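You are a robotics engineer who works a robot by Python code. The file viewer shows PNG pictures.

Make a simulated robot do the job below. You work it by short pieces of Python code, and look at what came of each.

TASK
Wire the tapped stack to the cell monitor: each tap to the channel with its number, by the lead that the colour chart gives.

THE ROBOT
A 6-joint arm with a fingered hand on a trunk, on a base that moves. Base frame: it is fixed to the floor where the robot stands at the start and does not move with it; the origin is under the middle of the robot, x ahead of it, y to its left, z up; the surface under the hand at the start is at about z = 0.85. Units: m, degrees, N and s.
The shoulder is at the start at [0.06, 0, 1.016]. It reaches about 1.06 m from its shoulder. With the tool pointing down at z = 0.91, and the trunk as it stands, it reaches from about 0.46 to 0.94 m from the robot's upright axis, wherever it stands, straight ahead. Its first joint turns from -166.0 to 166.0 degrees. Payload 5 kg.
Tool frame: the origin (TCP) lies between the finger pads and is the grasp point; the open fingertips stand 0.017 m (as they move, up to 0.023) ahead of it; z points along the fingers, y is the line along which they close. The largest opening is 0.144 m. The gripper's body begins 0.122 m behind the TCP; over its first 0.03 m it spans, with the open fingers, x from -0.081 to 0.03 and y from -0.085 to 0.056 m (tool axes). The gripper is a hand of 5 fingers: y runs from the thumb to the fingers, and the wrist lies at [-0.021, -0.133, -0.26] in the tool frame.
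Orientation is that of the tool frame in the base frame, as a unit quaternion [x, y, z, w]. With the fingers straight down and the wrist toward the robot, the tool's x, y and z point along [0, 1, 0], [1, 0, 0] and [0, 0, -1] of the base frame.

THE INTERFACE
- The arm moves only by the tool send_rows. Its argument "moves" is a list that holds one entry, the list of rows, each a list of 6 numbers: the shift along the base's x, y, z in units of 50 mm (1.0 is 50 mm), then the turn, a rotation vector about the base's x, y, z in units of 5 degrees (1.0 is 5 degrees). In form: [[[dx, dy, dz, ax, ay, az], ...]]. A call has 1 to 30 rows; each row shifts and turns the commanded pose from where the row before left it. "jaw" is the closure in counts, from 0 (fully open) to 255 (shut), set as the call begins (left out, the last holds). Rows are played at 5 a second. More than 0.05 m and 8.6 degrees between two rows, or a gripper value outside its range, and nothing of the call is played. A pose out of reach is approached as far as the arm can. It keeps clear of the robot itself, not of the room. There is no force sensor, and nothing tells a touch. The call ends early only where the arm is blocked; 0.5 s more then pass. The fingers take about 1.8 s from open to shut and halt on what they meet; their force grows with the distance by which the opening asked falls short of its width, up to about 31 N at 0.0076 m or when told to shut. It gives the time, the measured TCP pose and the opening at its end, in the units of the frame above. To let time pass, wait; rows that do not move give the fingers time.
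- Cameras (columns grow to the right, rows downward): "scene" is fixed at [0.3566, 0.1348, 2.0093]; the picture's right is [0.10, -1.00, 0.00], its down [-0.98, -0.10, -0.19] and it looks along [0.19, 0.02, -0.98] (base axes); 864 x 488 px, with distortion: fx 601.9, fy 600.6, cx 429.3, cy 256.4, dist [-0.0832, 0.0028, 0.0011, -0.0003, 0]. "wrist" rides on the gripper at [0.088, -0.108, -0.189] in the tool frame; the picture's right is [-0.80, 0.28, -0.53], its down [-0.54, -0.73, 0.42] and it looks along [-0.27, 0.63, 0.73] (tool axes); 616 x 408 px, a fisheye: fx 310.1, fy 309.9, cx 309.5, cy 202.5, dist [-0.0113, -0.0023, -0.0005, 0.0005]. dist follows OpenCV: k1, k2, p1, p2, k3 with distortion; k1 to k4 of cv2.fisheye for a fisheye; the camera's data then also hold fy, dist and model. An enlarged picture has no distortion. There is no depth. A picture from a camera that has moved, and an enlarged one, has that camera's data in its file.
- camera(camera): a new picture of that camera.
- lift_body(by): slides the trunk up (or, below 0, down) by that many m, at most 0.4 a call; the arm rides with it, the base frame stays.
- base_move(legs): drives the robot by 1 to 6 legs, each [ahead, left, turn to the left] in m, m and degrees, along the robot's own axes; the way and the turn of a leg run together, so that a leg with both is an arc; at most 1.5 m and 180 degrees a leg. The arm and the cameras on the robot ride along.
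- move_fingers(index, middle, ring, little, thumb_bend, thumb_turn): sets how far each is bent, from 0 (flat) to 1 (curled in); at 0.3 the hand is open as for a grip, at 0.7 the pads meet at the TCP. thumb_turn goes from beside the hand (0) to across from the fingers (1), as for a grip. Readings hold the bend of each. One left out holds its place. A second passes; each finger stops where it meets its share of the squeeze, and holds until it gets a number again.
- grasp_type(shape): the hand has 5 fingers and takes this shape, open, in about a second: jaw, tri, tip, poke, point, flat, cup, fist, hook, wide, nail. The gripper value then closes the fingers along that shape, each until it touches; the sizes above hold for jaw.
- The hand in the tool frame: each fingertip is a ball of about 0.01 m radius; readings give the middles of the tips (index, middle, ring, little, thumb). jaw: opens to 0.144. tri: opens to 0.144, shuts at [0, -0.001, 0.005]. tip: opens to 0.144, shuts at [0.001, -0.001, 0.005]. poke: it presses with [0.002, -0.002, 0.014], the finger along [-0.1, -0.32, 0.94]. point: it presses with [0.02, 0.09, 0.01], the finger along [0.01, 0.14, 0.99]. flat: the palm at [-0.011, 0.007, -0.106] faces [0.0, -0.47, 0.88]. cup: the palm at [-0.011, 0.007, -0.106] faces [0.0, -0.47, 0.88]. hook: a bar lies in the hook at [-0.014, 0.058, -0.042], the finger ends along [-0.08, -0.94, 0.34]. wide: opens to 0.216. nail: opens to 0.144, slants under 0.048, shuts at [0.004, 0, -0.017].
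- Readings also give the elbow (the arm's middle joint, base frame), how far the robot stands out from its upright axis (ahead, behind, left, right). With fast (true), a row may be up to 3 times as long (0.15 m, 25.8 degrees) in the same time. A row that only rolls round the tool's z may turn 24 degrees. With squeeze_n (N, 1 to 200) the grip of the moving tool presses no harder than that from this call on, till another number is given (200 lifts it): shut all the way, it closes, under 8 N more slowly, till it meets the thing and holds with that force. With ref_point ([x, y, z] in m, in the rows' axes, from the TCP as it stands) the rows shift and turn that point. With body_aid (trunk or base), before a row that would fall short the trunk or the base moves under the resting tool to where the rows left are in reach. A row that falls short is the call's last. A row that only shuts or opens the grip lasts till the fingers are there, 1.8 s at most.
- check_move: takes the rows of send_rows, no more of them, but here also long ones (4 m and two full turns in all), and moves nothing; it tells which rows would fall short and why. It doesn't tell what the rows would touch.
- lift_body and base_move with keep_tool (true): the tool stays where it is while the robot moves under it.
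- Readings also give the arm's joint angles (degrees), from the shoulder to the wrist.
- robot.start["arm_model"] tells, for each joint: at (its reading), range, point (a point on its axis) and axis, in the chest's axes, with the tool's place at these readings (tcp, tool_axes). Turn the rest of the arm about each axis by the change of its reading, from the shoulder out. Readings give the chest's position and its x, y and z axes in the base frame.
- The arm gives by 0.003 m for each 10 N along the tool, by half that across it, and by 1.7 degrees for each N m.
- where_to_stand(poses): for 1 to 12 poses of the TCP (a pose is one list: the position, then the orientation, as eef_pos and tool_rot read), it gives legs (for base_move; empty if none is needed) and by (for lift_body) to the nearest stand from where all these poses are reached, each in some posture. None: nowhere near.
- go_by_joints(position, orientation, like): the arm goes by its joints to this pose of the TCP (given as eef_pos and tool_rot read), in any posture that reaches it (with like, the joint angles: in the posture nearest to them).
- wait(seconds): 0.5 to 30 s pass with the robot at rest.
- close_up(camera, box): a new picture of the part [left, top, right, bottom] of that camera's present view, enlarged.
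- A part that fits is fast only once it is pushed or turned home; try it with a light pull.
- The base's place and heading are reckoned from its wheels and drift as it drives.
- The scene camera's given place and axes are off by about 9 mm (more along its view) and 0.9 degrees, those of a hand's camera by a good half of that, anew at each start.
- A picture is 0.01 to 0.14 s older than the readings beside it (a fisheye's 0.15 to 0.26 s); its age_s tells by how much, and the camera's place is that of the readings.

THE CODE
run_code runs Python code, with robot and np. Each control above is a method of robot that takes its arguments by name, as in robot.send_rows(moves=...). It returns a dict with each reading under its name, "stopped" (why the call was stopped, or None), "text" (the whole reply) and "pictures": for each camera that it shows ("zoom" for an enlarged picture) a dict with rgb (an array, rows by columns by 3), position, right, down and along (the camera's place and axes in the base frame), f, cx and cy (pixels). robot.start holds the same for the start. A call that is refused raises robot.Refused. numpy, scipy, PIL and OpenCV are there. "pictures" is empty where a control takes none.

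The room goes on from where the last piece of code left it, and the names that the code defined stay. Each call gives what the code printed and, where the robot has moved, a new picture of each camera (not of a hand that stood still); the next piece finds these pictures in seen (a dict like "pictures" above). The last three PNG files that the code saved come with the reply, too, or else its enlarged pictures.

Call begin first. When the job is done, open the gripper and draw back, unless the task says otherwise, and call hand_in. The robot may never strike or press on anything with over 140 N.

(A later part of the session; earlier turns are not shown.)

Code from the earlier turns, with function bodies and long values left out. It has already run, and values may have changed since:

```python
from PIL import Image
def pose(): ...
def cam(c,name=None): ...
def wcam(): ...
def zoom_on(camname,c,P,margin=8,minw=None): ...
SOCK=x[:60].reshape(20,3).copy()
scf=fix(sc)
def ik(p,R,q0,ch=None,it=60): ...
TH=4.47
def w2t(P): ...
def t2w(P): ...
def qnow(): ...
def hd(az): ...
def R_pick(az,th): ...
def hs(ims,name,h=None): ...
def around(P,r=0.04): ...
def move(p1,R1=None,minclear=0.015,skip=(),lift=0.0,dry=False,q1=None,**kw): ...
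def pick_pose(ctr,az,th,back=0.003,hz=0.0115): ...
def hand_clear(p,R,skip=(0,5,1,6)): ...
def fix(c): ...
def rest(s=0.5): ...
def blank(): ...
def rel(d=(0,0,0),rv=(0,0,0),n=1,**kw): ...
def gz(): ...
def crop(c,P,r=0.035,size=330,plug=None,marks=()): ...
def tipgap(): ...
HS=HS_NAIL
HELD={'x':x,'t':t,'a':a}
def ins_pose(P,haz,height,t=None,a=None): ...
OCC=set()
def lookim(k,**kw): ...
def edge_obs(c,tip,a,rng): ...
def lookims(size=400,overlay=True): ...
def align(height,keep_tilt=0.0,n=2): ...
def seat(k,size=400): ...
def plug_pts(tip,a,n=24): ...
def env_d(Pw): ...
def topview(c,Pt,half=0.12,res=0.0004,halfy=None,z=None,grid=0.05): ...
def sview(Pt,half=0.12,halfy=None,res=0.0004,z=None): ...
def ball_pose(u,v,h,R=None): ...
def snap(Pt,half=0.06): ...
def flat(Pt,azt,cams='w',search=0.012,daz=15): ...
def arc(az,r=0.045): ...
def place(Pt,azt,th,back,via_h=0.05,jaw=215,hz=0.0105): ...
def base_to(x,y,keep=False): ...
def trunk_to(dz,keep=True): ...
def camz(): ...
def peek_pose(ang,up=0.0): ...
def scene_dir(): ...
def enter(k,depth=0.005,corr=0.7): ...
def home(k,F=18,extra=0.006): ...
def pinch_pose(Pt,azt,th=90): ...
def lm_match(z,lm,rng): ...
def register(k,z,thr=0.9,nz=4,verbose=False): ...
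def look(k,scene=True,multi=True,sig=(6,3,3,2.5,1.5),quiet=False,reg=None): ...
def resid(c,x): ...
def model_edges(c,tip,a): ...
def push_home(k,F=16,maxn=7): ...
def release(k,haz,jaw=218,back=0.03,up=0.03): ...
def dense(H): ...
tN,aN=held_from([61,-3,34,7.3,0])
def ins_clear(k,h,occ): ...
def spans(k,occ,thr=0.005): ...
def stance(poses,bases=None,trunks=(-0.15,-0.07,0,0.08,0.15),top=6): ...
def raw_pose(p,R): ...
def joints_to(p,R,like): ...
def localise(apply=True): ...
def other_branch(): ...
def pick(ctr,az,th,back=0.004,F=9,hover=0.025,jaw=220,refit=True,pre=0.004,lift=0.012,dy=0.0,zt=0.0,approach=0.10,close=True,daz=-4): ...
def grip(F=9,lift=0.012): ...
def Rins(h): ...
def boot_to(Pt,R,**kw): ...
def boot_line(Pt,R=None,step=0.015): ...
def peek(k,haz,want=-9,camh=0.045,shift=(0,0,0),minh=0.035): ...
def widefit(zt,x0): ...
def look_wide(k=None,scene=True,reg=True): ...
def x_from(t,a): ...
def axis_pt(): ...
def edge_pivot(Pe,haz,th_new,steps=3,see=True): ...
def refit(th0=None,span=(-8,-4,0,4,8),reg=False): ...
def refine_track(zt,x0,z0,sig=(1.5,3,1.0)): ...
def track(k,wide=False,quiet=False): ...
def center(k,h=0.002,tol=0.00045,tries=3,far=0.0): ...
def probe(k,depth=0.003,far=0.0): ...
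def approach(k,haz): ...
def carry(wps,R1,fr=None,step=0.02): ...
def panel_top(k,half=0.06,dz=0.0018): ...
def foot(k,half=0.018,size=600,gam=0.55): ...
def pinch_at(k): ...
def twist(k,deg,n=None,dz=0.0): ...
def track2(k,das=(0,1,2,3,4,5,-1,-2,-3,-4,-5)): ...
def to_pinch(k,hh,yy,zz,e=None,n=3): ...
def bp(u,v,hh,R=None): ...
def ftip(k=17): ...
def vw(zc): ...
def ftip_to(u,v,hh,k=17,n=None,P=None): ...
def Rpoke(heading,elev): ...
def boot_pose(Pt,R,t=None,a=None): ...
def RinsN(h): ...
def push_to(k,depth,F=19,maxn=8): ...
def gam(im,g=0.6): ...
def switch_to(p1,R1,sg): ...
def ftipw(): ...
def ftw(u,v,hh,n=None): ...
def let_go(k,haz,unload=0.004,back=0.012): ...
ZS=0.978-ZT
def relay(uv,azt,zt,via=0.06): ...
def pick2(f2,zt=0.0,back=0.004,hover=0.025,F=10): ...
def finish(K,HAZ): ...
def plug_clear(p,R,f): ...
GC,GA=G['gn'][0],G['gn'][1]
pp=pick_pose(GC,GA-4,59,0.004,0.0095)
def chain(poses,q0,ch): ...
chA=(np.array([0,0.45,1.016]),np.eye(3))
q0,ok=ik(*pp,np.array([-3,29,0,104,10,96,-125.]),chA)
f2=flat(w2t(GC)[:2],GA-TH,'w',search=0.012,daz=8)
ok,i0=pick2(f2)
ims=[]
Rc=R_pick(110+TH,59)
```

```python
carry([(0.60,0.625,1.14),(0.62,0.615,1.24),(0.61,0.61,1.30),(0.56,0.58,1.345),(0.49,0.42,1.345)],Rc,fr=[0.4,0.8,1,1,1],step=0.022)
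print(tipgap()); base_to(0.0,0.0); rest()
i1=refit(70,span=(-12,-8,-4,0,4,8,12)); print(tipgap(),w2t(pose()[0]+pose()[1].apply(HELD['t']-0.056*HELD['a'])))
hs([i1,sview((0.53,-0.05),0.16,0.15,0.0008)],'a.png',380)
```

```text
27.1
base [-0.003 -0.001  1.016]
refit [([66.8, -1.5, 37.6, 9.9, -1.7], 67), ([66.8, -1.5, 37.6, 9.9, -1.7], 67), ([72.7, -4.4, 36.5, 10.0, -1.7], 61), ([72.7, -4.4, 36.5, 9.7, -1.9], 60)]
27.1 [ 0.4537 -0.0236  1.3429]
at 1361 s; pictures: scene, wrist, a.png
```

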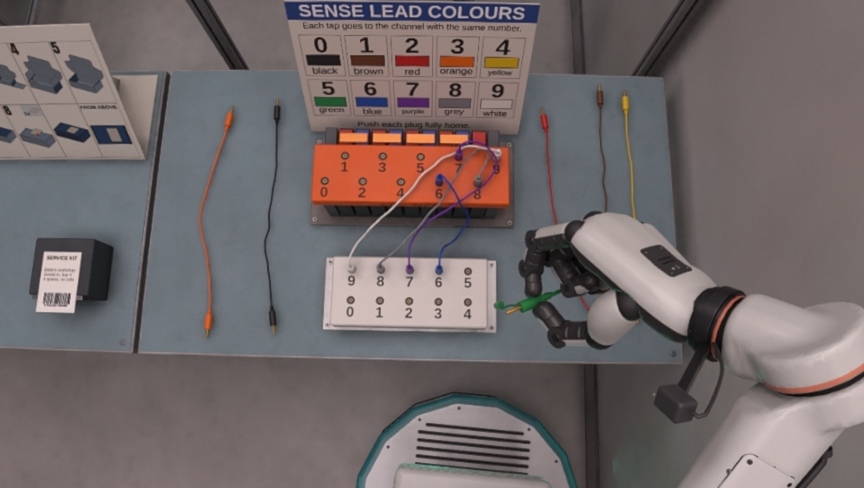

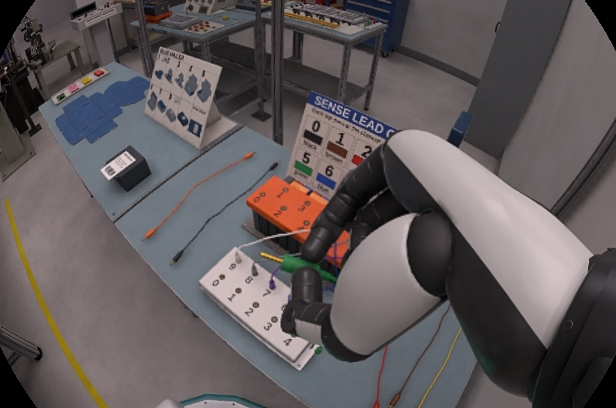

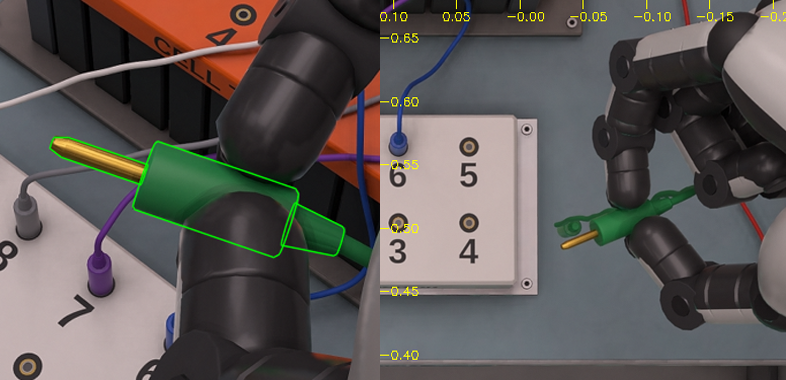

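```python
localise()
carry([(0.475,-0.09,1.295)],Rc,step=0.015); rest(1.5)
c=fix(wcam()); hs([sview((0.53,-0.08),0.12,0.12,0.0006,z=0.89),gam(cam('wrist')['rgb'],0.8)],'a.png',400)
```

```text
localise n 9 shift mm [-0.9 -1.9  0.1] deg [-0.   -0.   -0.21] rms 0.11
at 1369 s; pictures: scene, wrist, a.png
```

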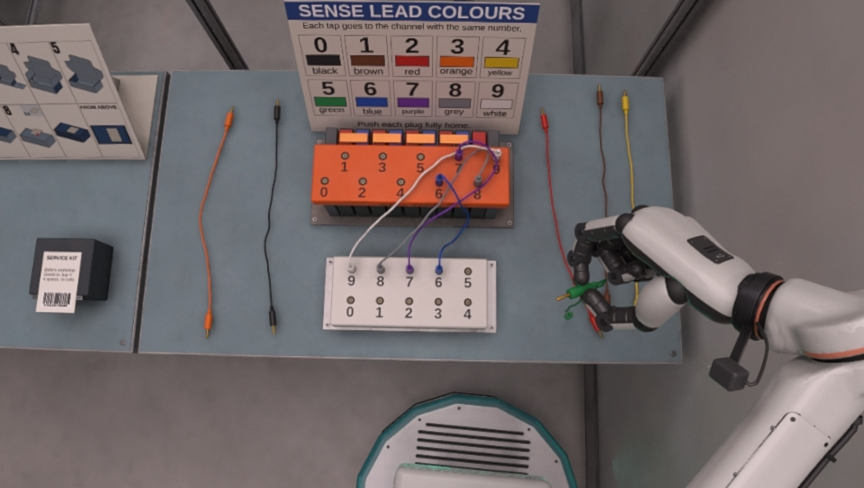

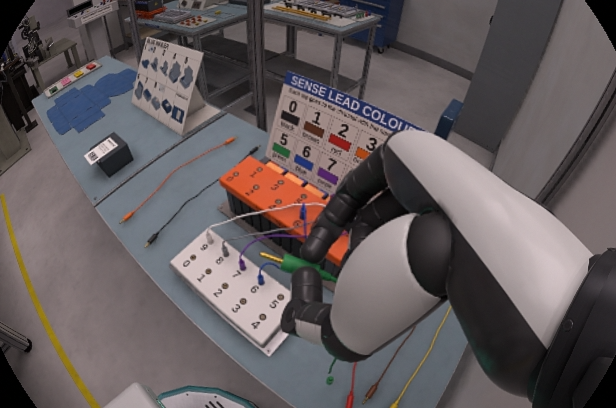

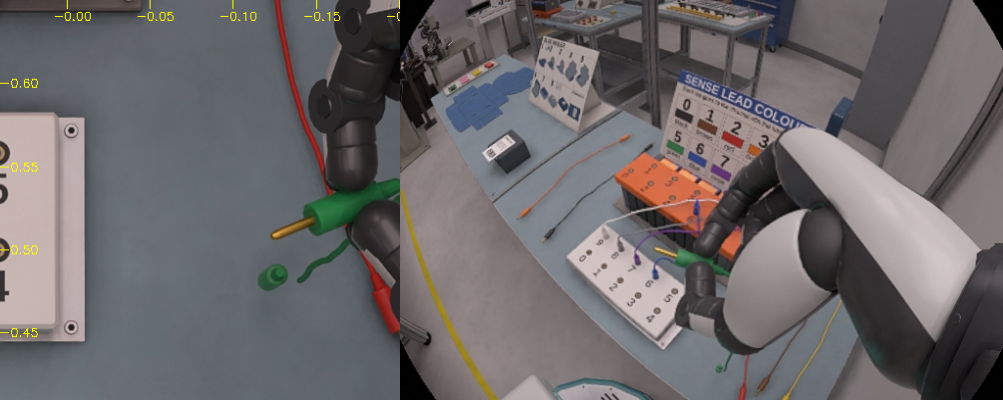

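```python
ims=[]
for i in range(2):
    rest(1.0); P=t2w([0.485,-0.125,0.90])
    ims.append(crop(fix(zoom_on('scene',scf,around(P,0.04),3,120)),P,0.05,400)); ims.append(crop(fix(zoom_on('wrist',fix(wcam()),around(P,0.04),3,103)),P,0.06,400))
hs(ims,'a.png',400)
```

```text
at 1375 s; pictures: scene, wrist, a.png
```

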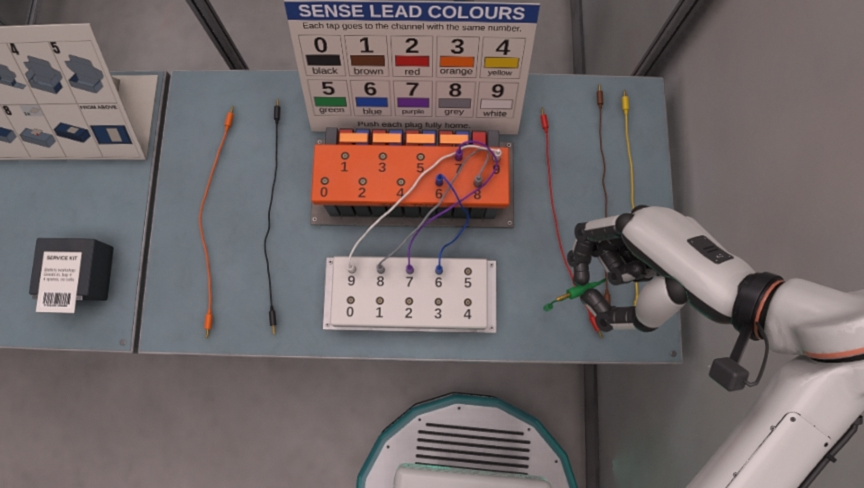

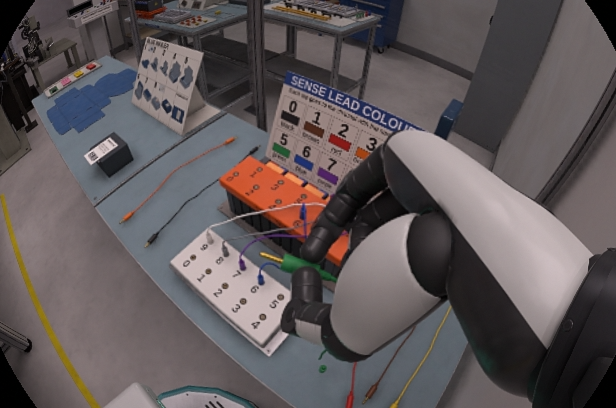

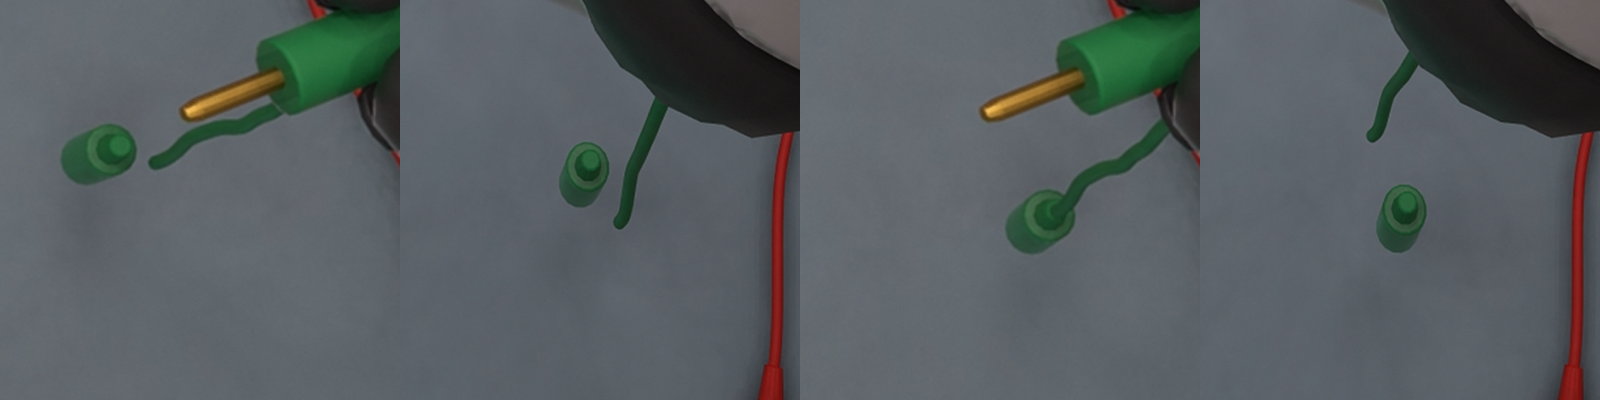

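```python
carry([(0.485,-0.09,1.272)],Rc,step=0.008); rest(); ims=[sview((0.53,-0.08),0.12,0.12,0.0006,z=0.87)]
carry([(0.52,-0.09,1.262),(0.57,-0.09,1.245),(0.62,-0.085,1.215)],Rc,step=0.012); rest(); ims.append(sview((0.53,-0.08),0.12,0.12,0.0006))
hs(ims,'a.png',400)
```

```text
at 1385 s; pictures: scene, wrist, a.png
```

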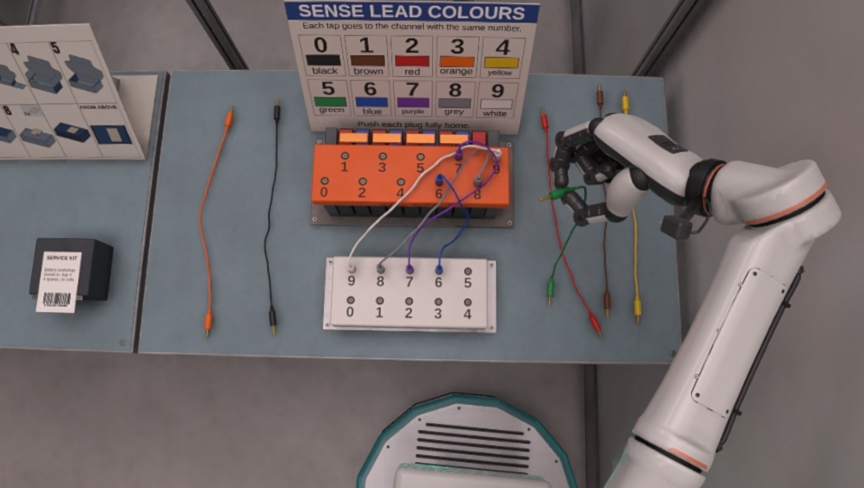

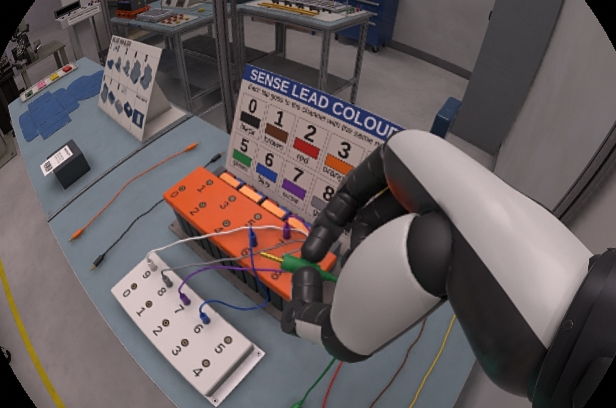

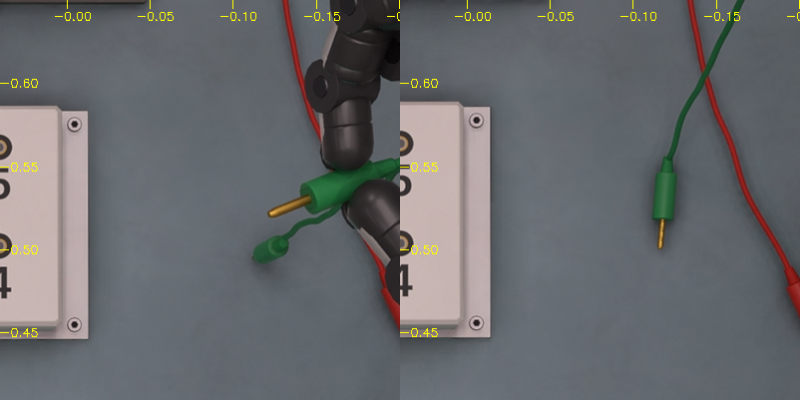

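```python
carry([(0.66,-0.04,1.18),(0.69,0.03,1.135),(0.70,0.10,1.09),(0.71,0.16,1.06)],Rc)
refit(72,span=(-8,-4,0,4,8,12)); print(tipgap())
f=relay((0.705,0.212),114,ZS,via=0.04)
hs([f[3],sview((0.6,0.06),0.22,0.18,0.0008,z=0.92)],'a.png',450)
```

```text
refit [([68.7, -1.4, 37.6, 9.4, -1.7], 57), ([67.8, -0.8, 37.6, 7.7, -2.6], 52), ([71.6, -2.8, 37.1, 9.3, -1.8], 51), ([73.7, -3.7, 36.6, 7.5, -2.7], 48)]
26.0
(0.007, 'stack', 12)
[4, 4] [ 2.1  2.  15.5] [ -7.3  24.6   0.   88.3  37.2  54.8 -51.1]
[0.7081 0.2116 0.9845] 109.5 11.6
at 1400 s; pictures: scene, wrist, a.png
```

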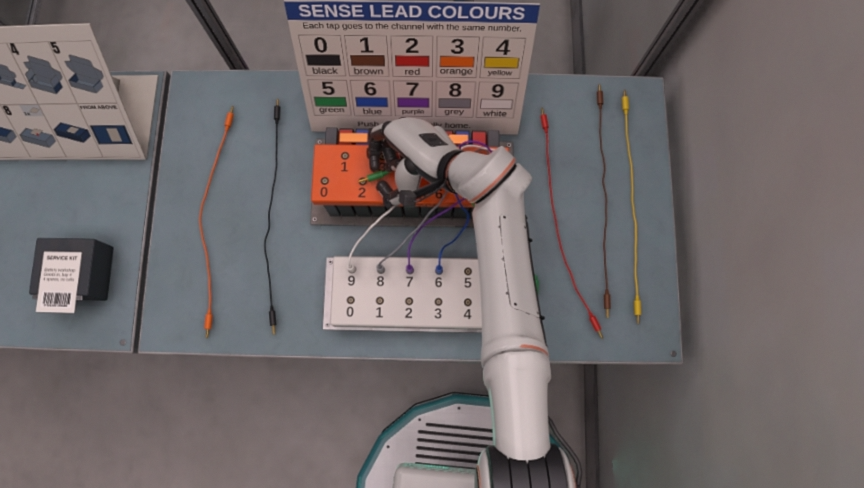

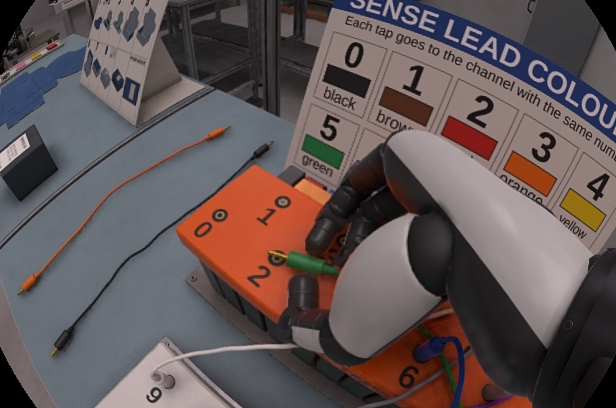

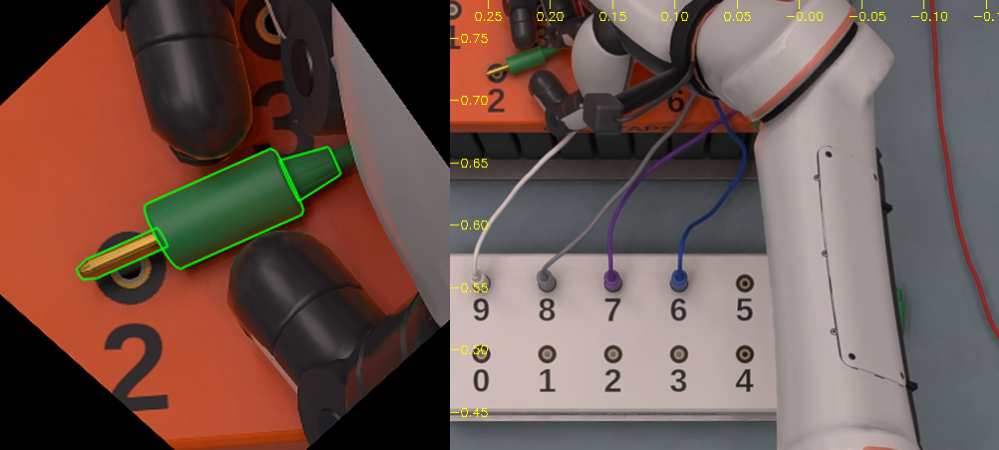

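```python
K,HAZ=15,100
ok,i0=pick2(f,zt=ZS,hover=0.014,F=11); ims=[]
if ok:
    carry([(0.715,0.17,1.04),(0.725,0.14,1.065),(0.73,0.12,1.072)],Rins(HAZ),fr=[0,0.4,1]); rest()
    i0.append(refit())
    ims=peek(K,HAZ,want=-9-0.8*max(0,60-HELD['x'][0]),shift=t2w([-0.02,-0.01,0]),camh=0.04)
hs(i0+ims,'a.png',380)
```

```text
down [ 0.6 -2.1  1.5]
moved along,across mm [0.9 0. ] daz 0.0 score 11.9
grip gap 28.7 27.8 z [ 1.3  0.5 12.7]
look lm []  d [0. 0. 0.] held [57.4 -6.2 38.2  7.5 -1. ] [62.] gap 27.8
refit [([63.8, -2.6, 38.0, 7.9, -1.4], 60), ([63.8, -2.6, 38.0, 7.9, -1.4], 60), ([63.8, -2.6, 38.0, 7.9, -1.4], 60), ([63.7, -2.6, 38.0, 7.9, -1.4], 60)]
peek ang -11 up 0.005 [ -8.4 -19. ]
look lm [8] [0.09 0.04 0.04] d [-0.   0.2 -0. ] held [65.3 -3.4 37.8  6.5 -2. ] [60. 41.] gap 27.1
[([65.3, -3.3, 37.8, 6.5, -2.0], 140), ([65.3, -3.3, 37.8, 6.5, -2.0], 140), ([65.3, -3.4, 37.8, 6.5, -2.0], 140), ([65.3, -3.4, 37.8, 6.5, -2.0], 140)]
at 1415 s; pictures: scene, wrist, a.png
```

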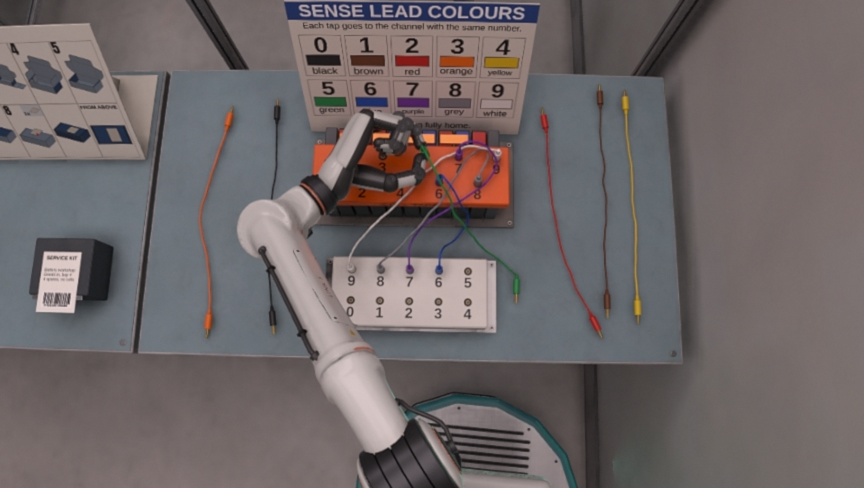

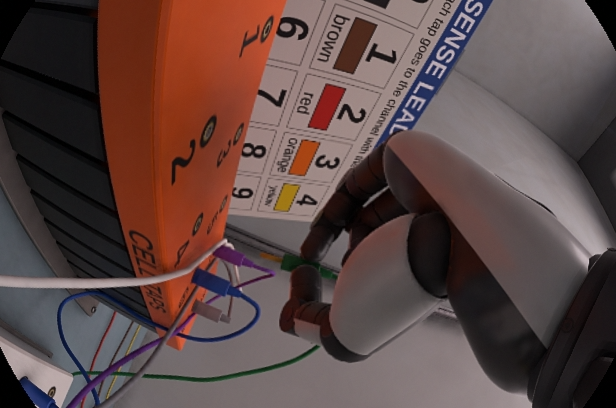

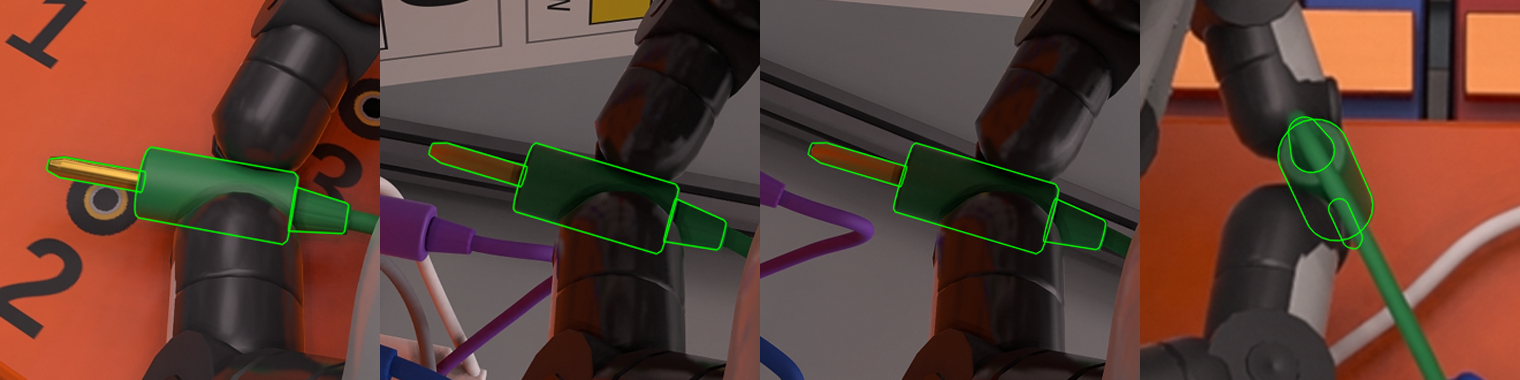

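```python
approach(K,HAZ); center(K); a=foot(K,half=0.04); pt=panel_top(K); print(hand_clear(*ins_pose(SOCK[K],HAZ,-0.018),skip=()))
hs(lookims(400)+[a,pt[0]],'a.png',400)
```

```text
track lm [7] 0.07 held [66.  -3.1 38.   6.5 -2.3] [57.] gap 27.9 | far,left,z [ 0.5  2.2 12.3] tilt [0.1 1. ]
track lm [7] 0.08 held [65.6 -3.2 38.   6.5 -2.3] [50.] gap 27.9 | far,left,z [ 0.4 -0.6  3.3] tilt [0.1 0.1]
track lm [5] 0.07 held [65.7 -3.2 38.   6.5 -2.3] [49.] gap 27.9 | far,left,z [-0.4  0.1  2.2] tilt [0.1 0.1]
(0.0099, 'stack', 5)
at 1419 s; pictures: scene, wrist, a.png
```

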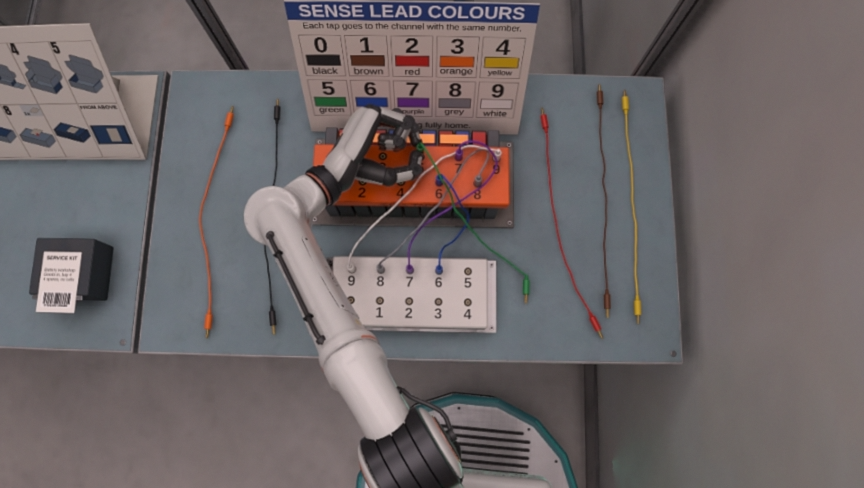

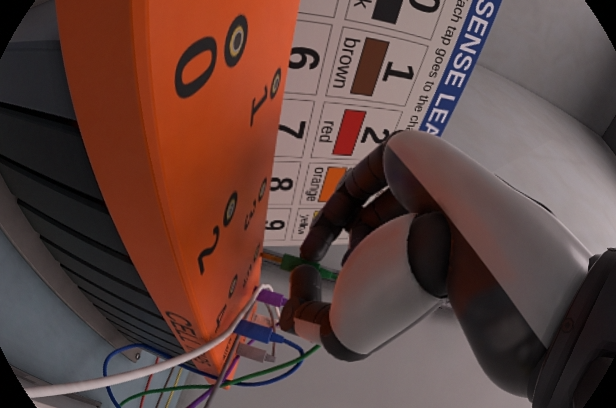

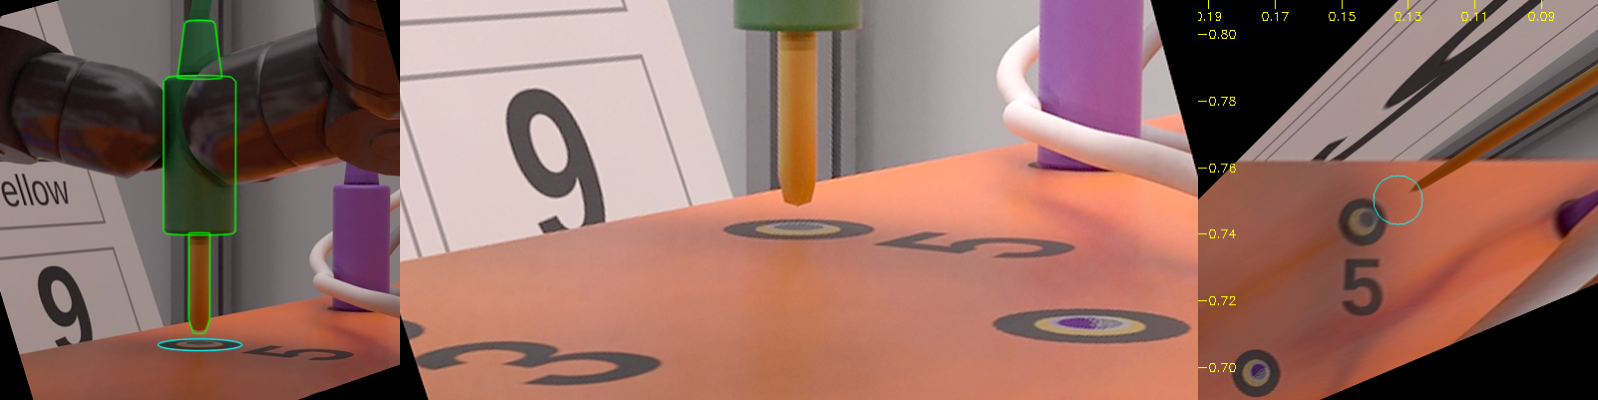

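```python
ok,ims=finish(K,HAZ)
if ok:
    a=let_go(K,HAZ); ims.append(a[0]); h=hd(HAZ); rel(h*0.02+[0,0,0.06],n=4); rest()
Image.fromarray(np.vstack(ims)).save('a.png')
```

```text
track lm [5] 0.1 held [65.1 -3.4 37.9  6.5 -2.3] [45.] gap 27.9 | far,left,z [ 0.2  0.2 -2.9] tilt [-0.1 -0.5]
probe True
track lm [5] 0.1 held [65.7 -3.2 38.4  6.5 -2. ] [41.] gap 25.5 | far,left,z [ 0.5  0.1 -6.9] tilt [0.2 0.2]
track lm [4] 0.1 held [65.1 -3.5 38.2  6.5 -1.9] [35.] gap 25.5 | far,left,z [  0.4  -0.1 -11.2] tilt [-0.  -0.4]
track lm [5] 0.17 held [64.8 -3.6 37.6  6.5 -2. ] [36.] gap 25.5 | far,left,z [  1.   -0.1 -12. ] tilt [-0.  -0.7]
track lm [3] 0.2 held [64.5 -3.7 37.2  6.5 -2. ] [33.] gap 24.5 | far,left,z [  0.5  -0.1 -13.6] tilt [-0.1 -1.1]
track lm [1] 1.06 held [64.3 -3.8 37.2  6.5 -2.2] [30.] gap 24.3 | far,left,z [  0.3  -0.2 -16.5] tilt [-0.1 -1.2]
track lm [1] 1.22 held [65.8 -3.2 36.8  6.5 -2.5] [21.] gap 26.1 | far,left,z [ -1.1  -0.  -18.3] tilt [0.4 0.5]
seat view 15 [6, 6] [ 1.4  1.  -0.1]
at 1436 s; pictures: scene, wrist, a.png
```

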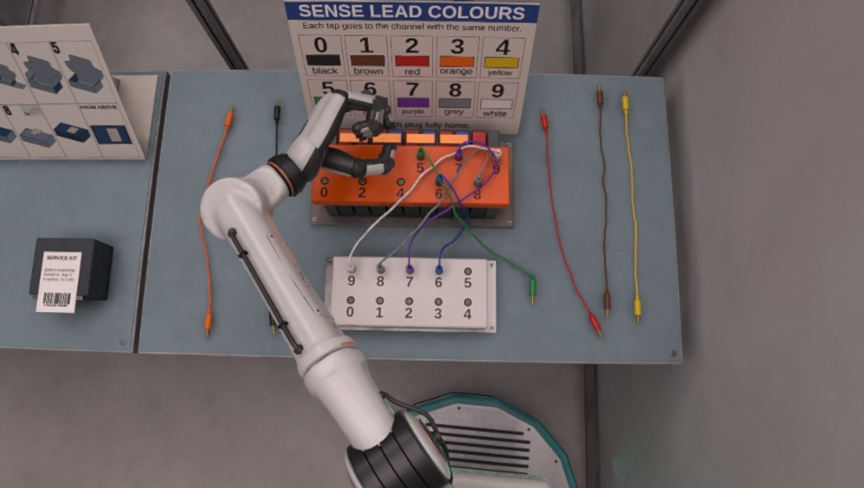

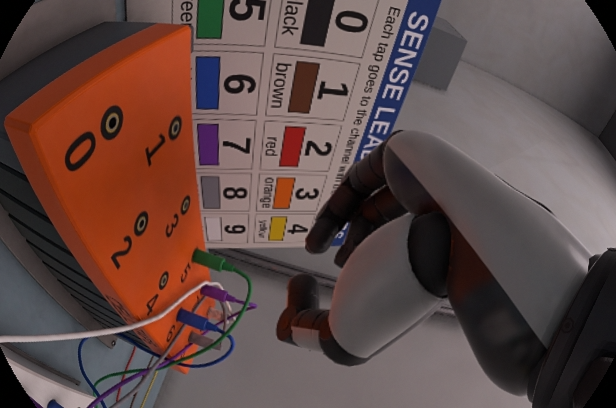

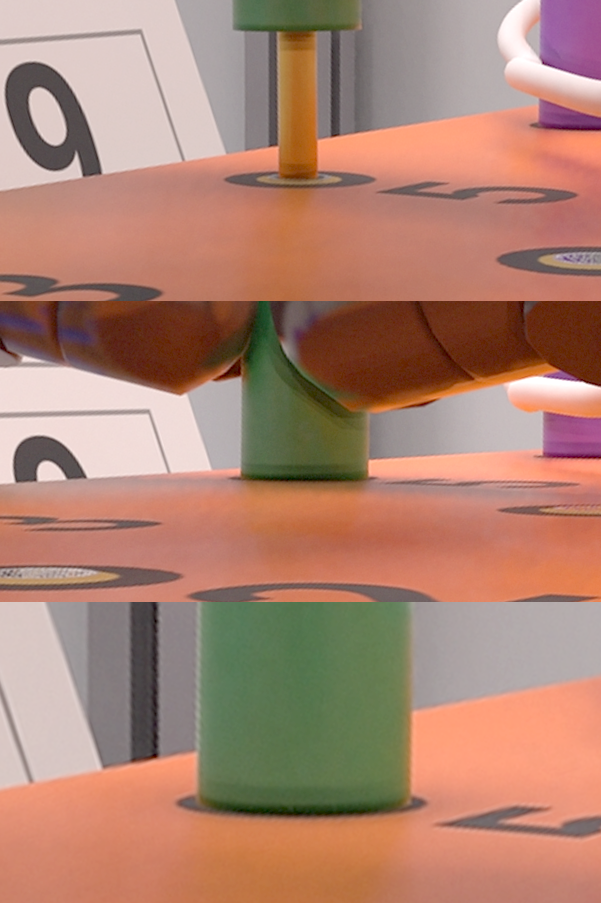

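```python
p,R=pose(); move([0.60,0.25,1.25],R); rest()
f=flat((0.535,-0.085),180,'s',search=0.02); GC,GA=f[0],f[1]
pp=pick_pose(GC,GA-4,59,0.004,0.0095)
def clr(pp): return {k:round(float((v-HS[:,3]).min()),4) for k,v in env_d(pp[0]+pp[1].apply(HS[:,:3])).items() if k in('mon','stack','wall','sign','sign2','kit') and (v-HS[:,3]).min()<0.1}
print(clr(pp),spans(5,OCC))
for hh in (205,220,235):
    print(hh,round(ins_clear(5,hh,OCC)*1000,1),hand_clear(*ins_pose(SOCK[5],hh,-0.018,tN,aN),skip=list(range(16)))); stance([pp,ins_pose(SOCK[5],hh,-0.018,tN,aN)],bases=[(0,0),(0,0.1)],top=3)
hs([sview((0.62,0.02),0.2,0.17,0.0006,z=0.90)],'a.png')
```

```text
flat s [ 0.5349 -0.0846] az_t 178.0 score 8.5
{'mon': 0.0219, 'stack': 0.0302} [(95, 105, 10), (195, 270, 42)]
205 14.2 (0.0481, 'table', 24)
(222, (0, 0), -0.07, [[16, 41, 73, -104, -129, 130], [20, 3, 130, -78, -87, 6]])
(227, (0, 0), 0, [[16, 46, 75, -111, -119, 120], [20, 12, 132, -75, -84, -7]])
(233, (0, 0), 0.08, [[16, 53, 75, -116, -110, 112], [20, 24, 131, -72, -82, -20]])
220 25.8 (0.048, 'table', 24)
(198, (0, 0), -0.07, [[16, 41, 73, -104, -129, 130], [20, 13, 118, -81, -102, 11]])
(200, (0, 0), 0, [[16, 46, 75, -111, -119, 120], [20, 20, 120, -82, -98, 0]])
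(204, (0, 0), 0.08, [[16, 53, 75, -116, -110, 112], [20, 31, 120, -83, -93, -12]])
235 33.6 (0.048, 'table', 24)
(176, (0, 0), -0.07, [[16, 41, 73, -104, -129, 130], [19, 21, 106, -82, -118, 17]])
(176, (0, 0), 0, [[16, 46, 75, -111, -119, 120], [19, 28, 108, -86, -112, 6]])
(178, (0, 0), 0.08, [[16, 53, 75, -116, -110, 112], [19, 37, 107, -89, -105, -4]])
at 1439 s; pictures: scene, wrist, a.png
```

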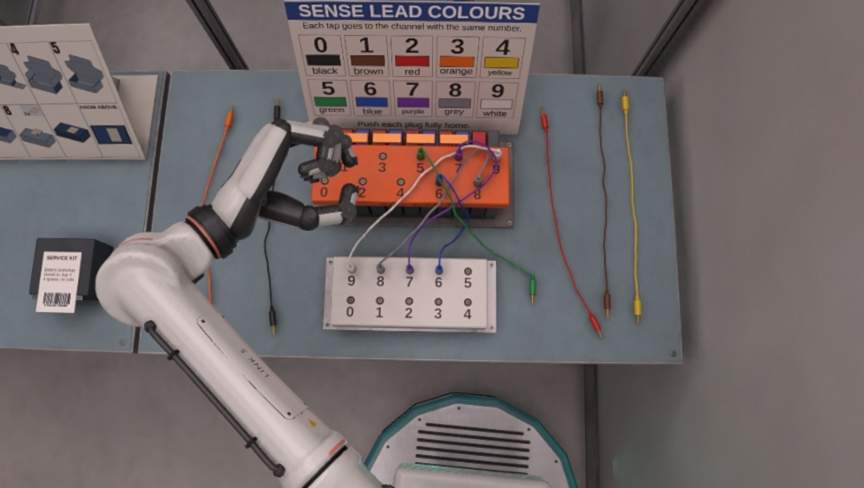

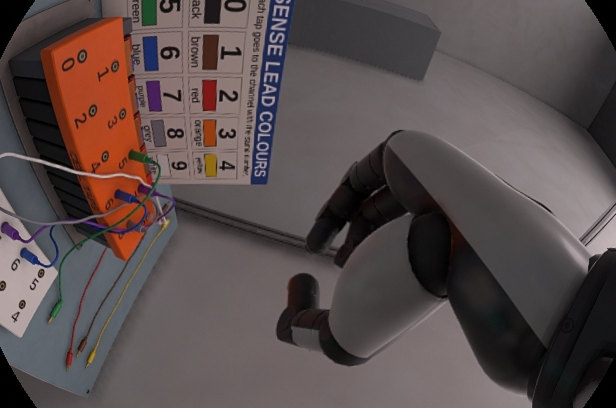

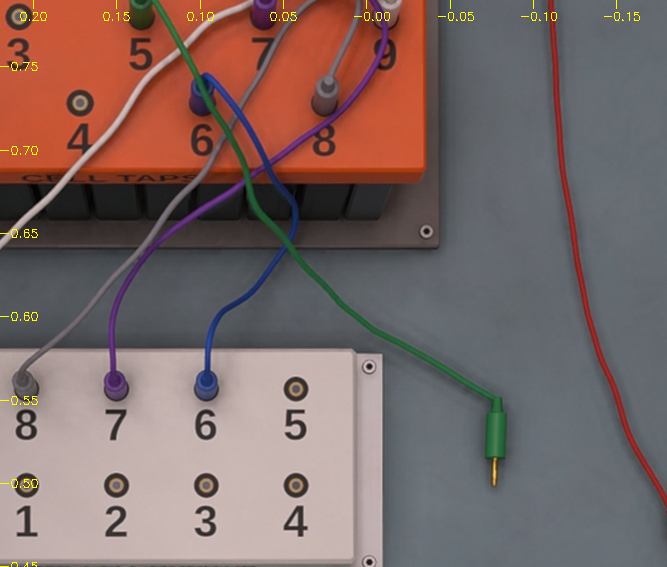

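```python
trunk_to(0.03); switch_to(np.array([0.60,0.12,1.25]),RinsN(200),-1); rest(); localise()
print(move(pp[0]+[0,0.02,0.16],pp[1],dry=True)); move(pp[0]+[0,0.02,0.16],pp[1]); rel(jaw=220)
move(pp[0]+[0,0,0.03],pp[1],minclear=0.003); rest()
f2=flat(w2t(GC)[:2],GA-TH,'w',search=0.012,daz=8)
hs([f2[3],snap((0.535,-0.09))],'a.png',400)
```

```text
[ -50.9   21.8    0.    71.9 -107.9  108.9  -13.1] [array([ 12.6891,  -8.7106,   0.    , 106.0819, -84.2827, -86.5107,  44.5715])]
sweep (0.2022, 'back', 1)
joints [12.6, -8.9, 0.0, 105.9, -84.6, -86.5, 45.3]
localise n 9 shift mm [ 1.8 -0.9  0.6] deg [-0.   -0.04  0.  ] rms 0.35
{'n': 19, 'clear': (0.0576, 'stack', 14), 'margin': 26.7, 'q6': 87.8, 'end': [14, 37, 70, -97, -137, 140]}
flat w [ 0.5359 -0.0862] az_t 177.5 score 7.4
at 1454 s; pictures: scene, wrist, a.png
```

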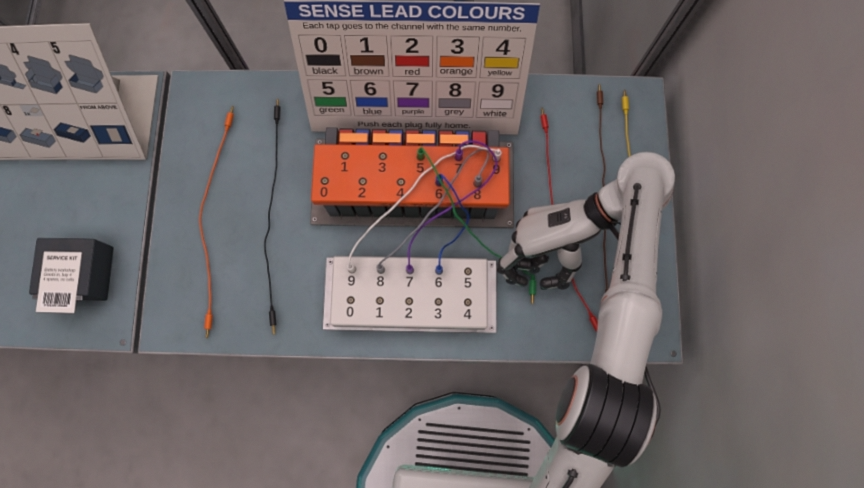

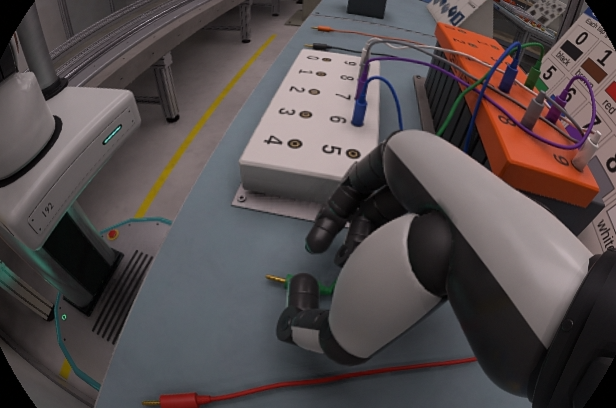

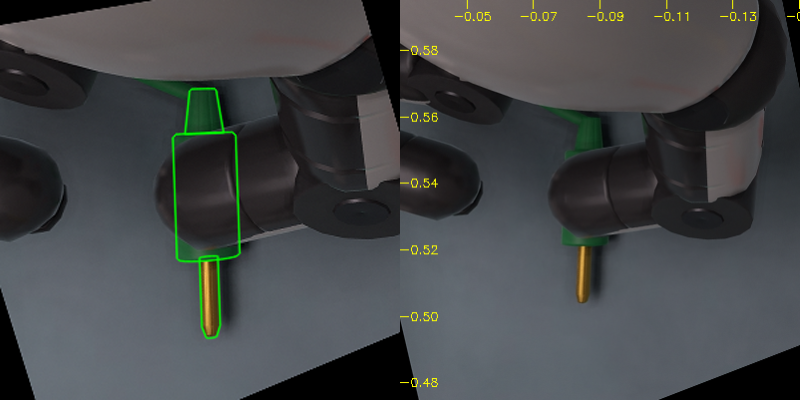

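```python
ok,i0=pick2(f2); K,HAZ=5,222; ims=[]
if ok:
    carry([(0.55,-0.08,0.94),(0.565,-0.065,0.985),(0.59,-0.02,1.005),(0.585,0.025,1.0)],Rins(HAZ),fr=[0.0,0.4,0.9,1.0]); rest()
    i0.append(refit()); print(qnow(),tipgap())
    ims=peek(K,HAZ,want=-9-0.8*max(0,60-HELD['x'][0]))
hs(i0+ims,'a.png',380)
```

```text
down [ 1.3 -1.4 -0.1]
moved along,across mm [0.5 1.9] daz 0.0 score 10.6
grip gap 31.4 28.0 z [ 1.6 -2.6 12.5]
look lm []  d [0. 0. 0.] held [57.  -7.3 36.6  6.7 -0.2] [68.] gap 28.0
refit [([60.4, -3.4, 36.7, 8.0, -0.1], 62), ([60.4, -3.4, 36.7, 8.0, -0.1], 62), ([60.4, -3.4, 36.7, 8.0, -0.1], 62), ([52.3, 1.0, 38.5, 5.7, -1.3], 44)]
[  19.9   22.1    0.   108.9  -82.4 -106.1   17.4] 26.6
peek ang -16 up 0.021 [-8.8 12.4]
look lm [16] [0.06 0.15 0.05] d [-0.  -0.1 -0. ] held [62.7 -5.2 36.6  7.  -0.7] [56. 52.] gap 28.7
[([62.7, -5.2, 36.6, 7.0, -0.7], 159), ([62.7, -5.2, 36.6, 7.0, -0.7], 159), ([62.7, -5.2, 36.6, 7.0, -0.7], 158), ([62.7, -5.2, 36.6, 7.0, -0.7], 158)]
at 1470 s; pictures: scene, wrist, a.png
```

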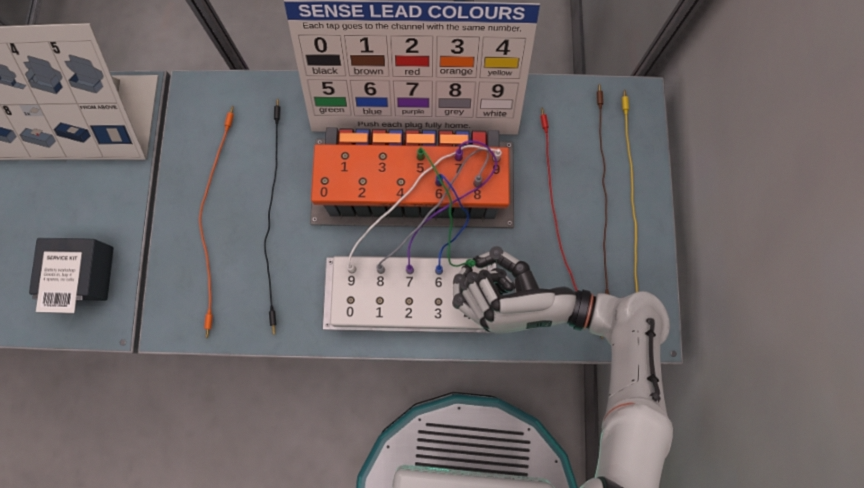

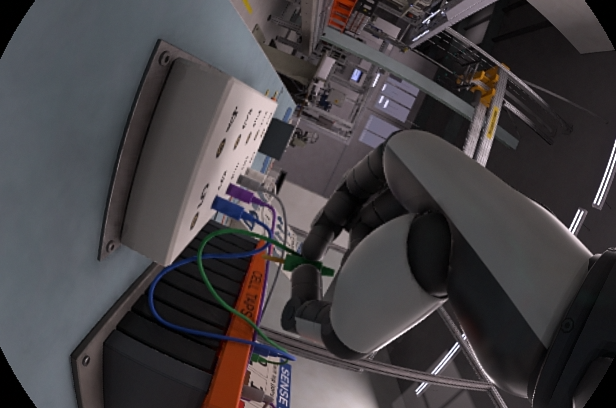

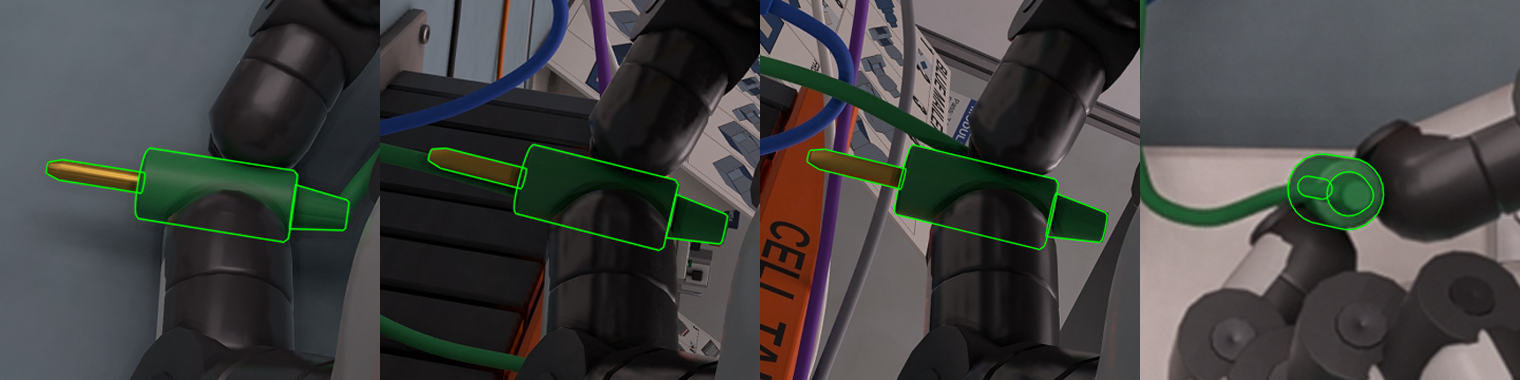

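```python
approach(K,HAZ); center(K); a=foot(K,half=0.045); pt=panel_top(K)
hs(lookims(400)+[a,pt[0]],'a.png',400)
```

```text
track lm [15] 0.2 held [64.2 -4.5 36.3  7.  -0.8] [61.] gap 27.1 | far,left,z [ 2.4  2.9 12. ] tilt [-1.6 -0.1]
track lm [9] 0.24 held [64.2 -4.6 36.3  7.  -0.8] [55.] gap 27.1 | far,left,z [-0.1 -0.3  3.2] tilt [-0.1  0.1]
track lm [9] 0.31 held [64.2 -4.5 36.4  7.  -0.8] [55.] gap 27.1 | far,left,z [-0.1  0.2  1.3] tilt [-0.2  0.1]
at 1474 s; pictures: scene, wrist, a.png
```

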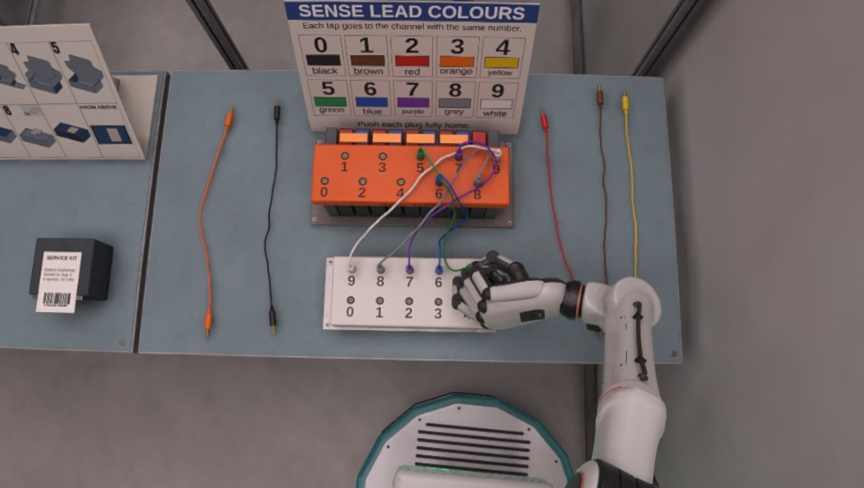

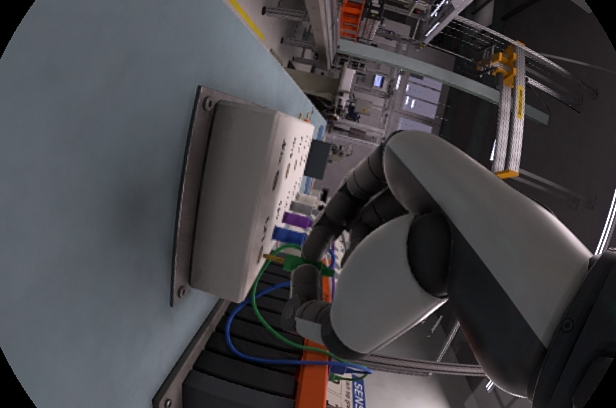

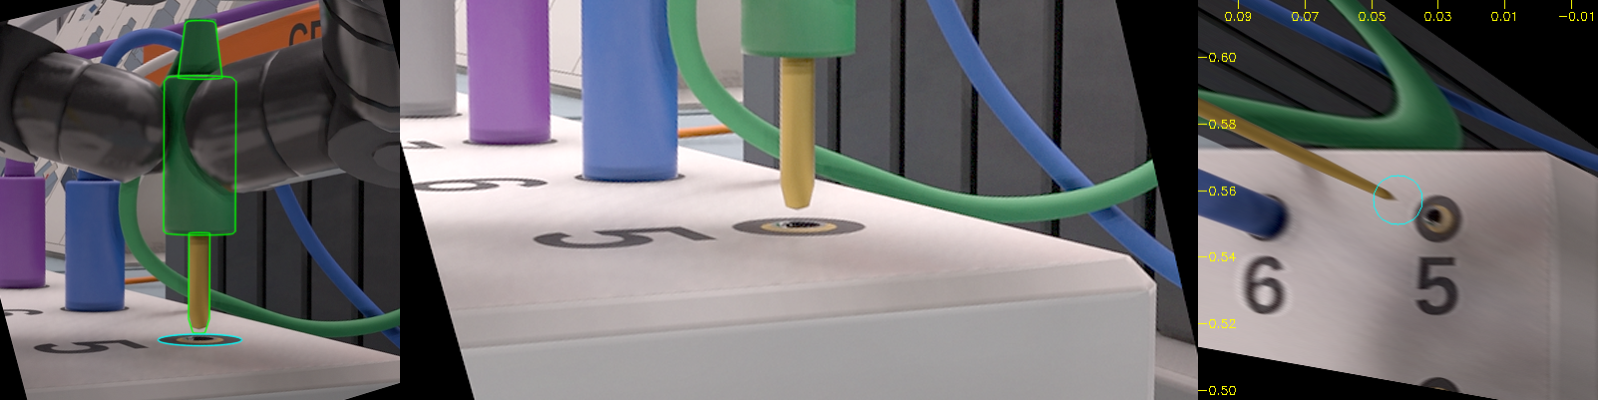

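```python
ok,ims=finish(K,HAZ)
if ok:
    a=let_go(K,HAZ); ims.append(a[0]); h=hd(HAZ); rel(h*0.02+[0,0,0.06],n=4); rest()
Image.fromarray(np.vstack(ims)).save('a.png')
```

```text
track lm [6] 0.21 held [64.8 -4.3 36.2  7.  -0.8] [53.] gap 27.1 | far,left,z [-0.8 -0.2 -2.7] tilt [-0.8 -0.1]
probe True
track lm [4] 0.34 held [64.9 -4.2 35.7  7.  -0.9] [44.] gap 25.3 | far,left,z [-2.  -0.1 -6.7] tilt [-1.  -0.2]
track lm [] 1.2 held [63.8 -4.7 36.1  7.  -0.8] [38.] gap 26.1 | far,left,z [ -2.2  -0.3 -12.7] tilt [0.  0.1]
track lm [] 1.2 held [63.5 -4.9 35.5  7.  -0.8] [34.] gap 25.4 | far,left,z [ -1.3  -1.8 -11.9] tilt [0.4 0.2]
track lm [] 1.2 held [64.4 -4.5 35.1  7.  -0.8] [34.] gap 24.4 | far,left,z [ -2.7  -0.3 -12.9] tilt [-0.4 -0. ]
track lm [] 1.2 held [64.2 -4.5 34.7  7.  -0.9] [32.] gap 24.4 | far,left,z [ -2.1  -0.7 -15. ] tilt [-0.3 -0.1]
track lm [] 1.2 held [64.2 -4.5 34.7  7.  -0.7] [24.] gap 24.4 | far,left,z [ -1.9  -0.5 -19.1] tilt [-0.4 -0.1]
seat view 5 [9, 9] [-0.6  1.  -0.4]
at 1490 s; pictures: scene, wrist, a.png
```

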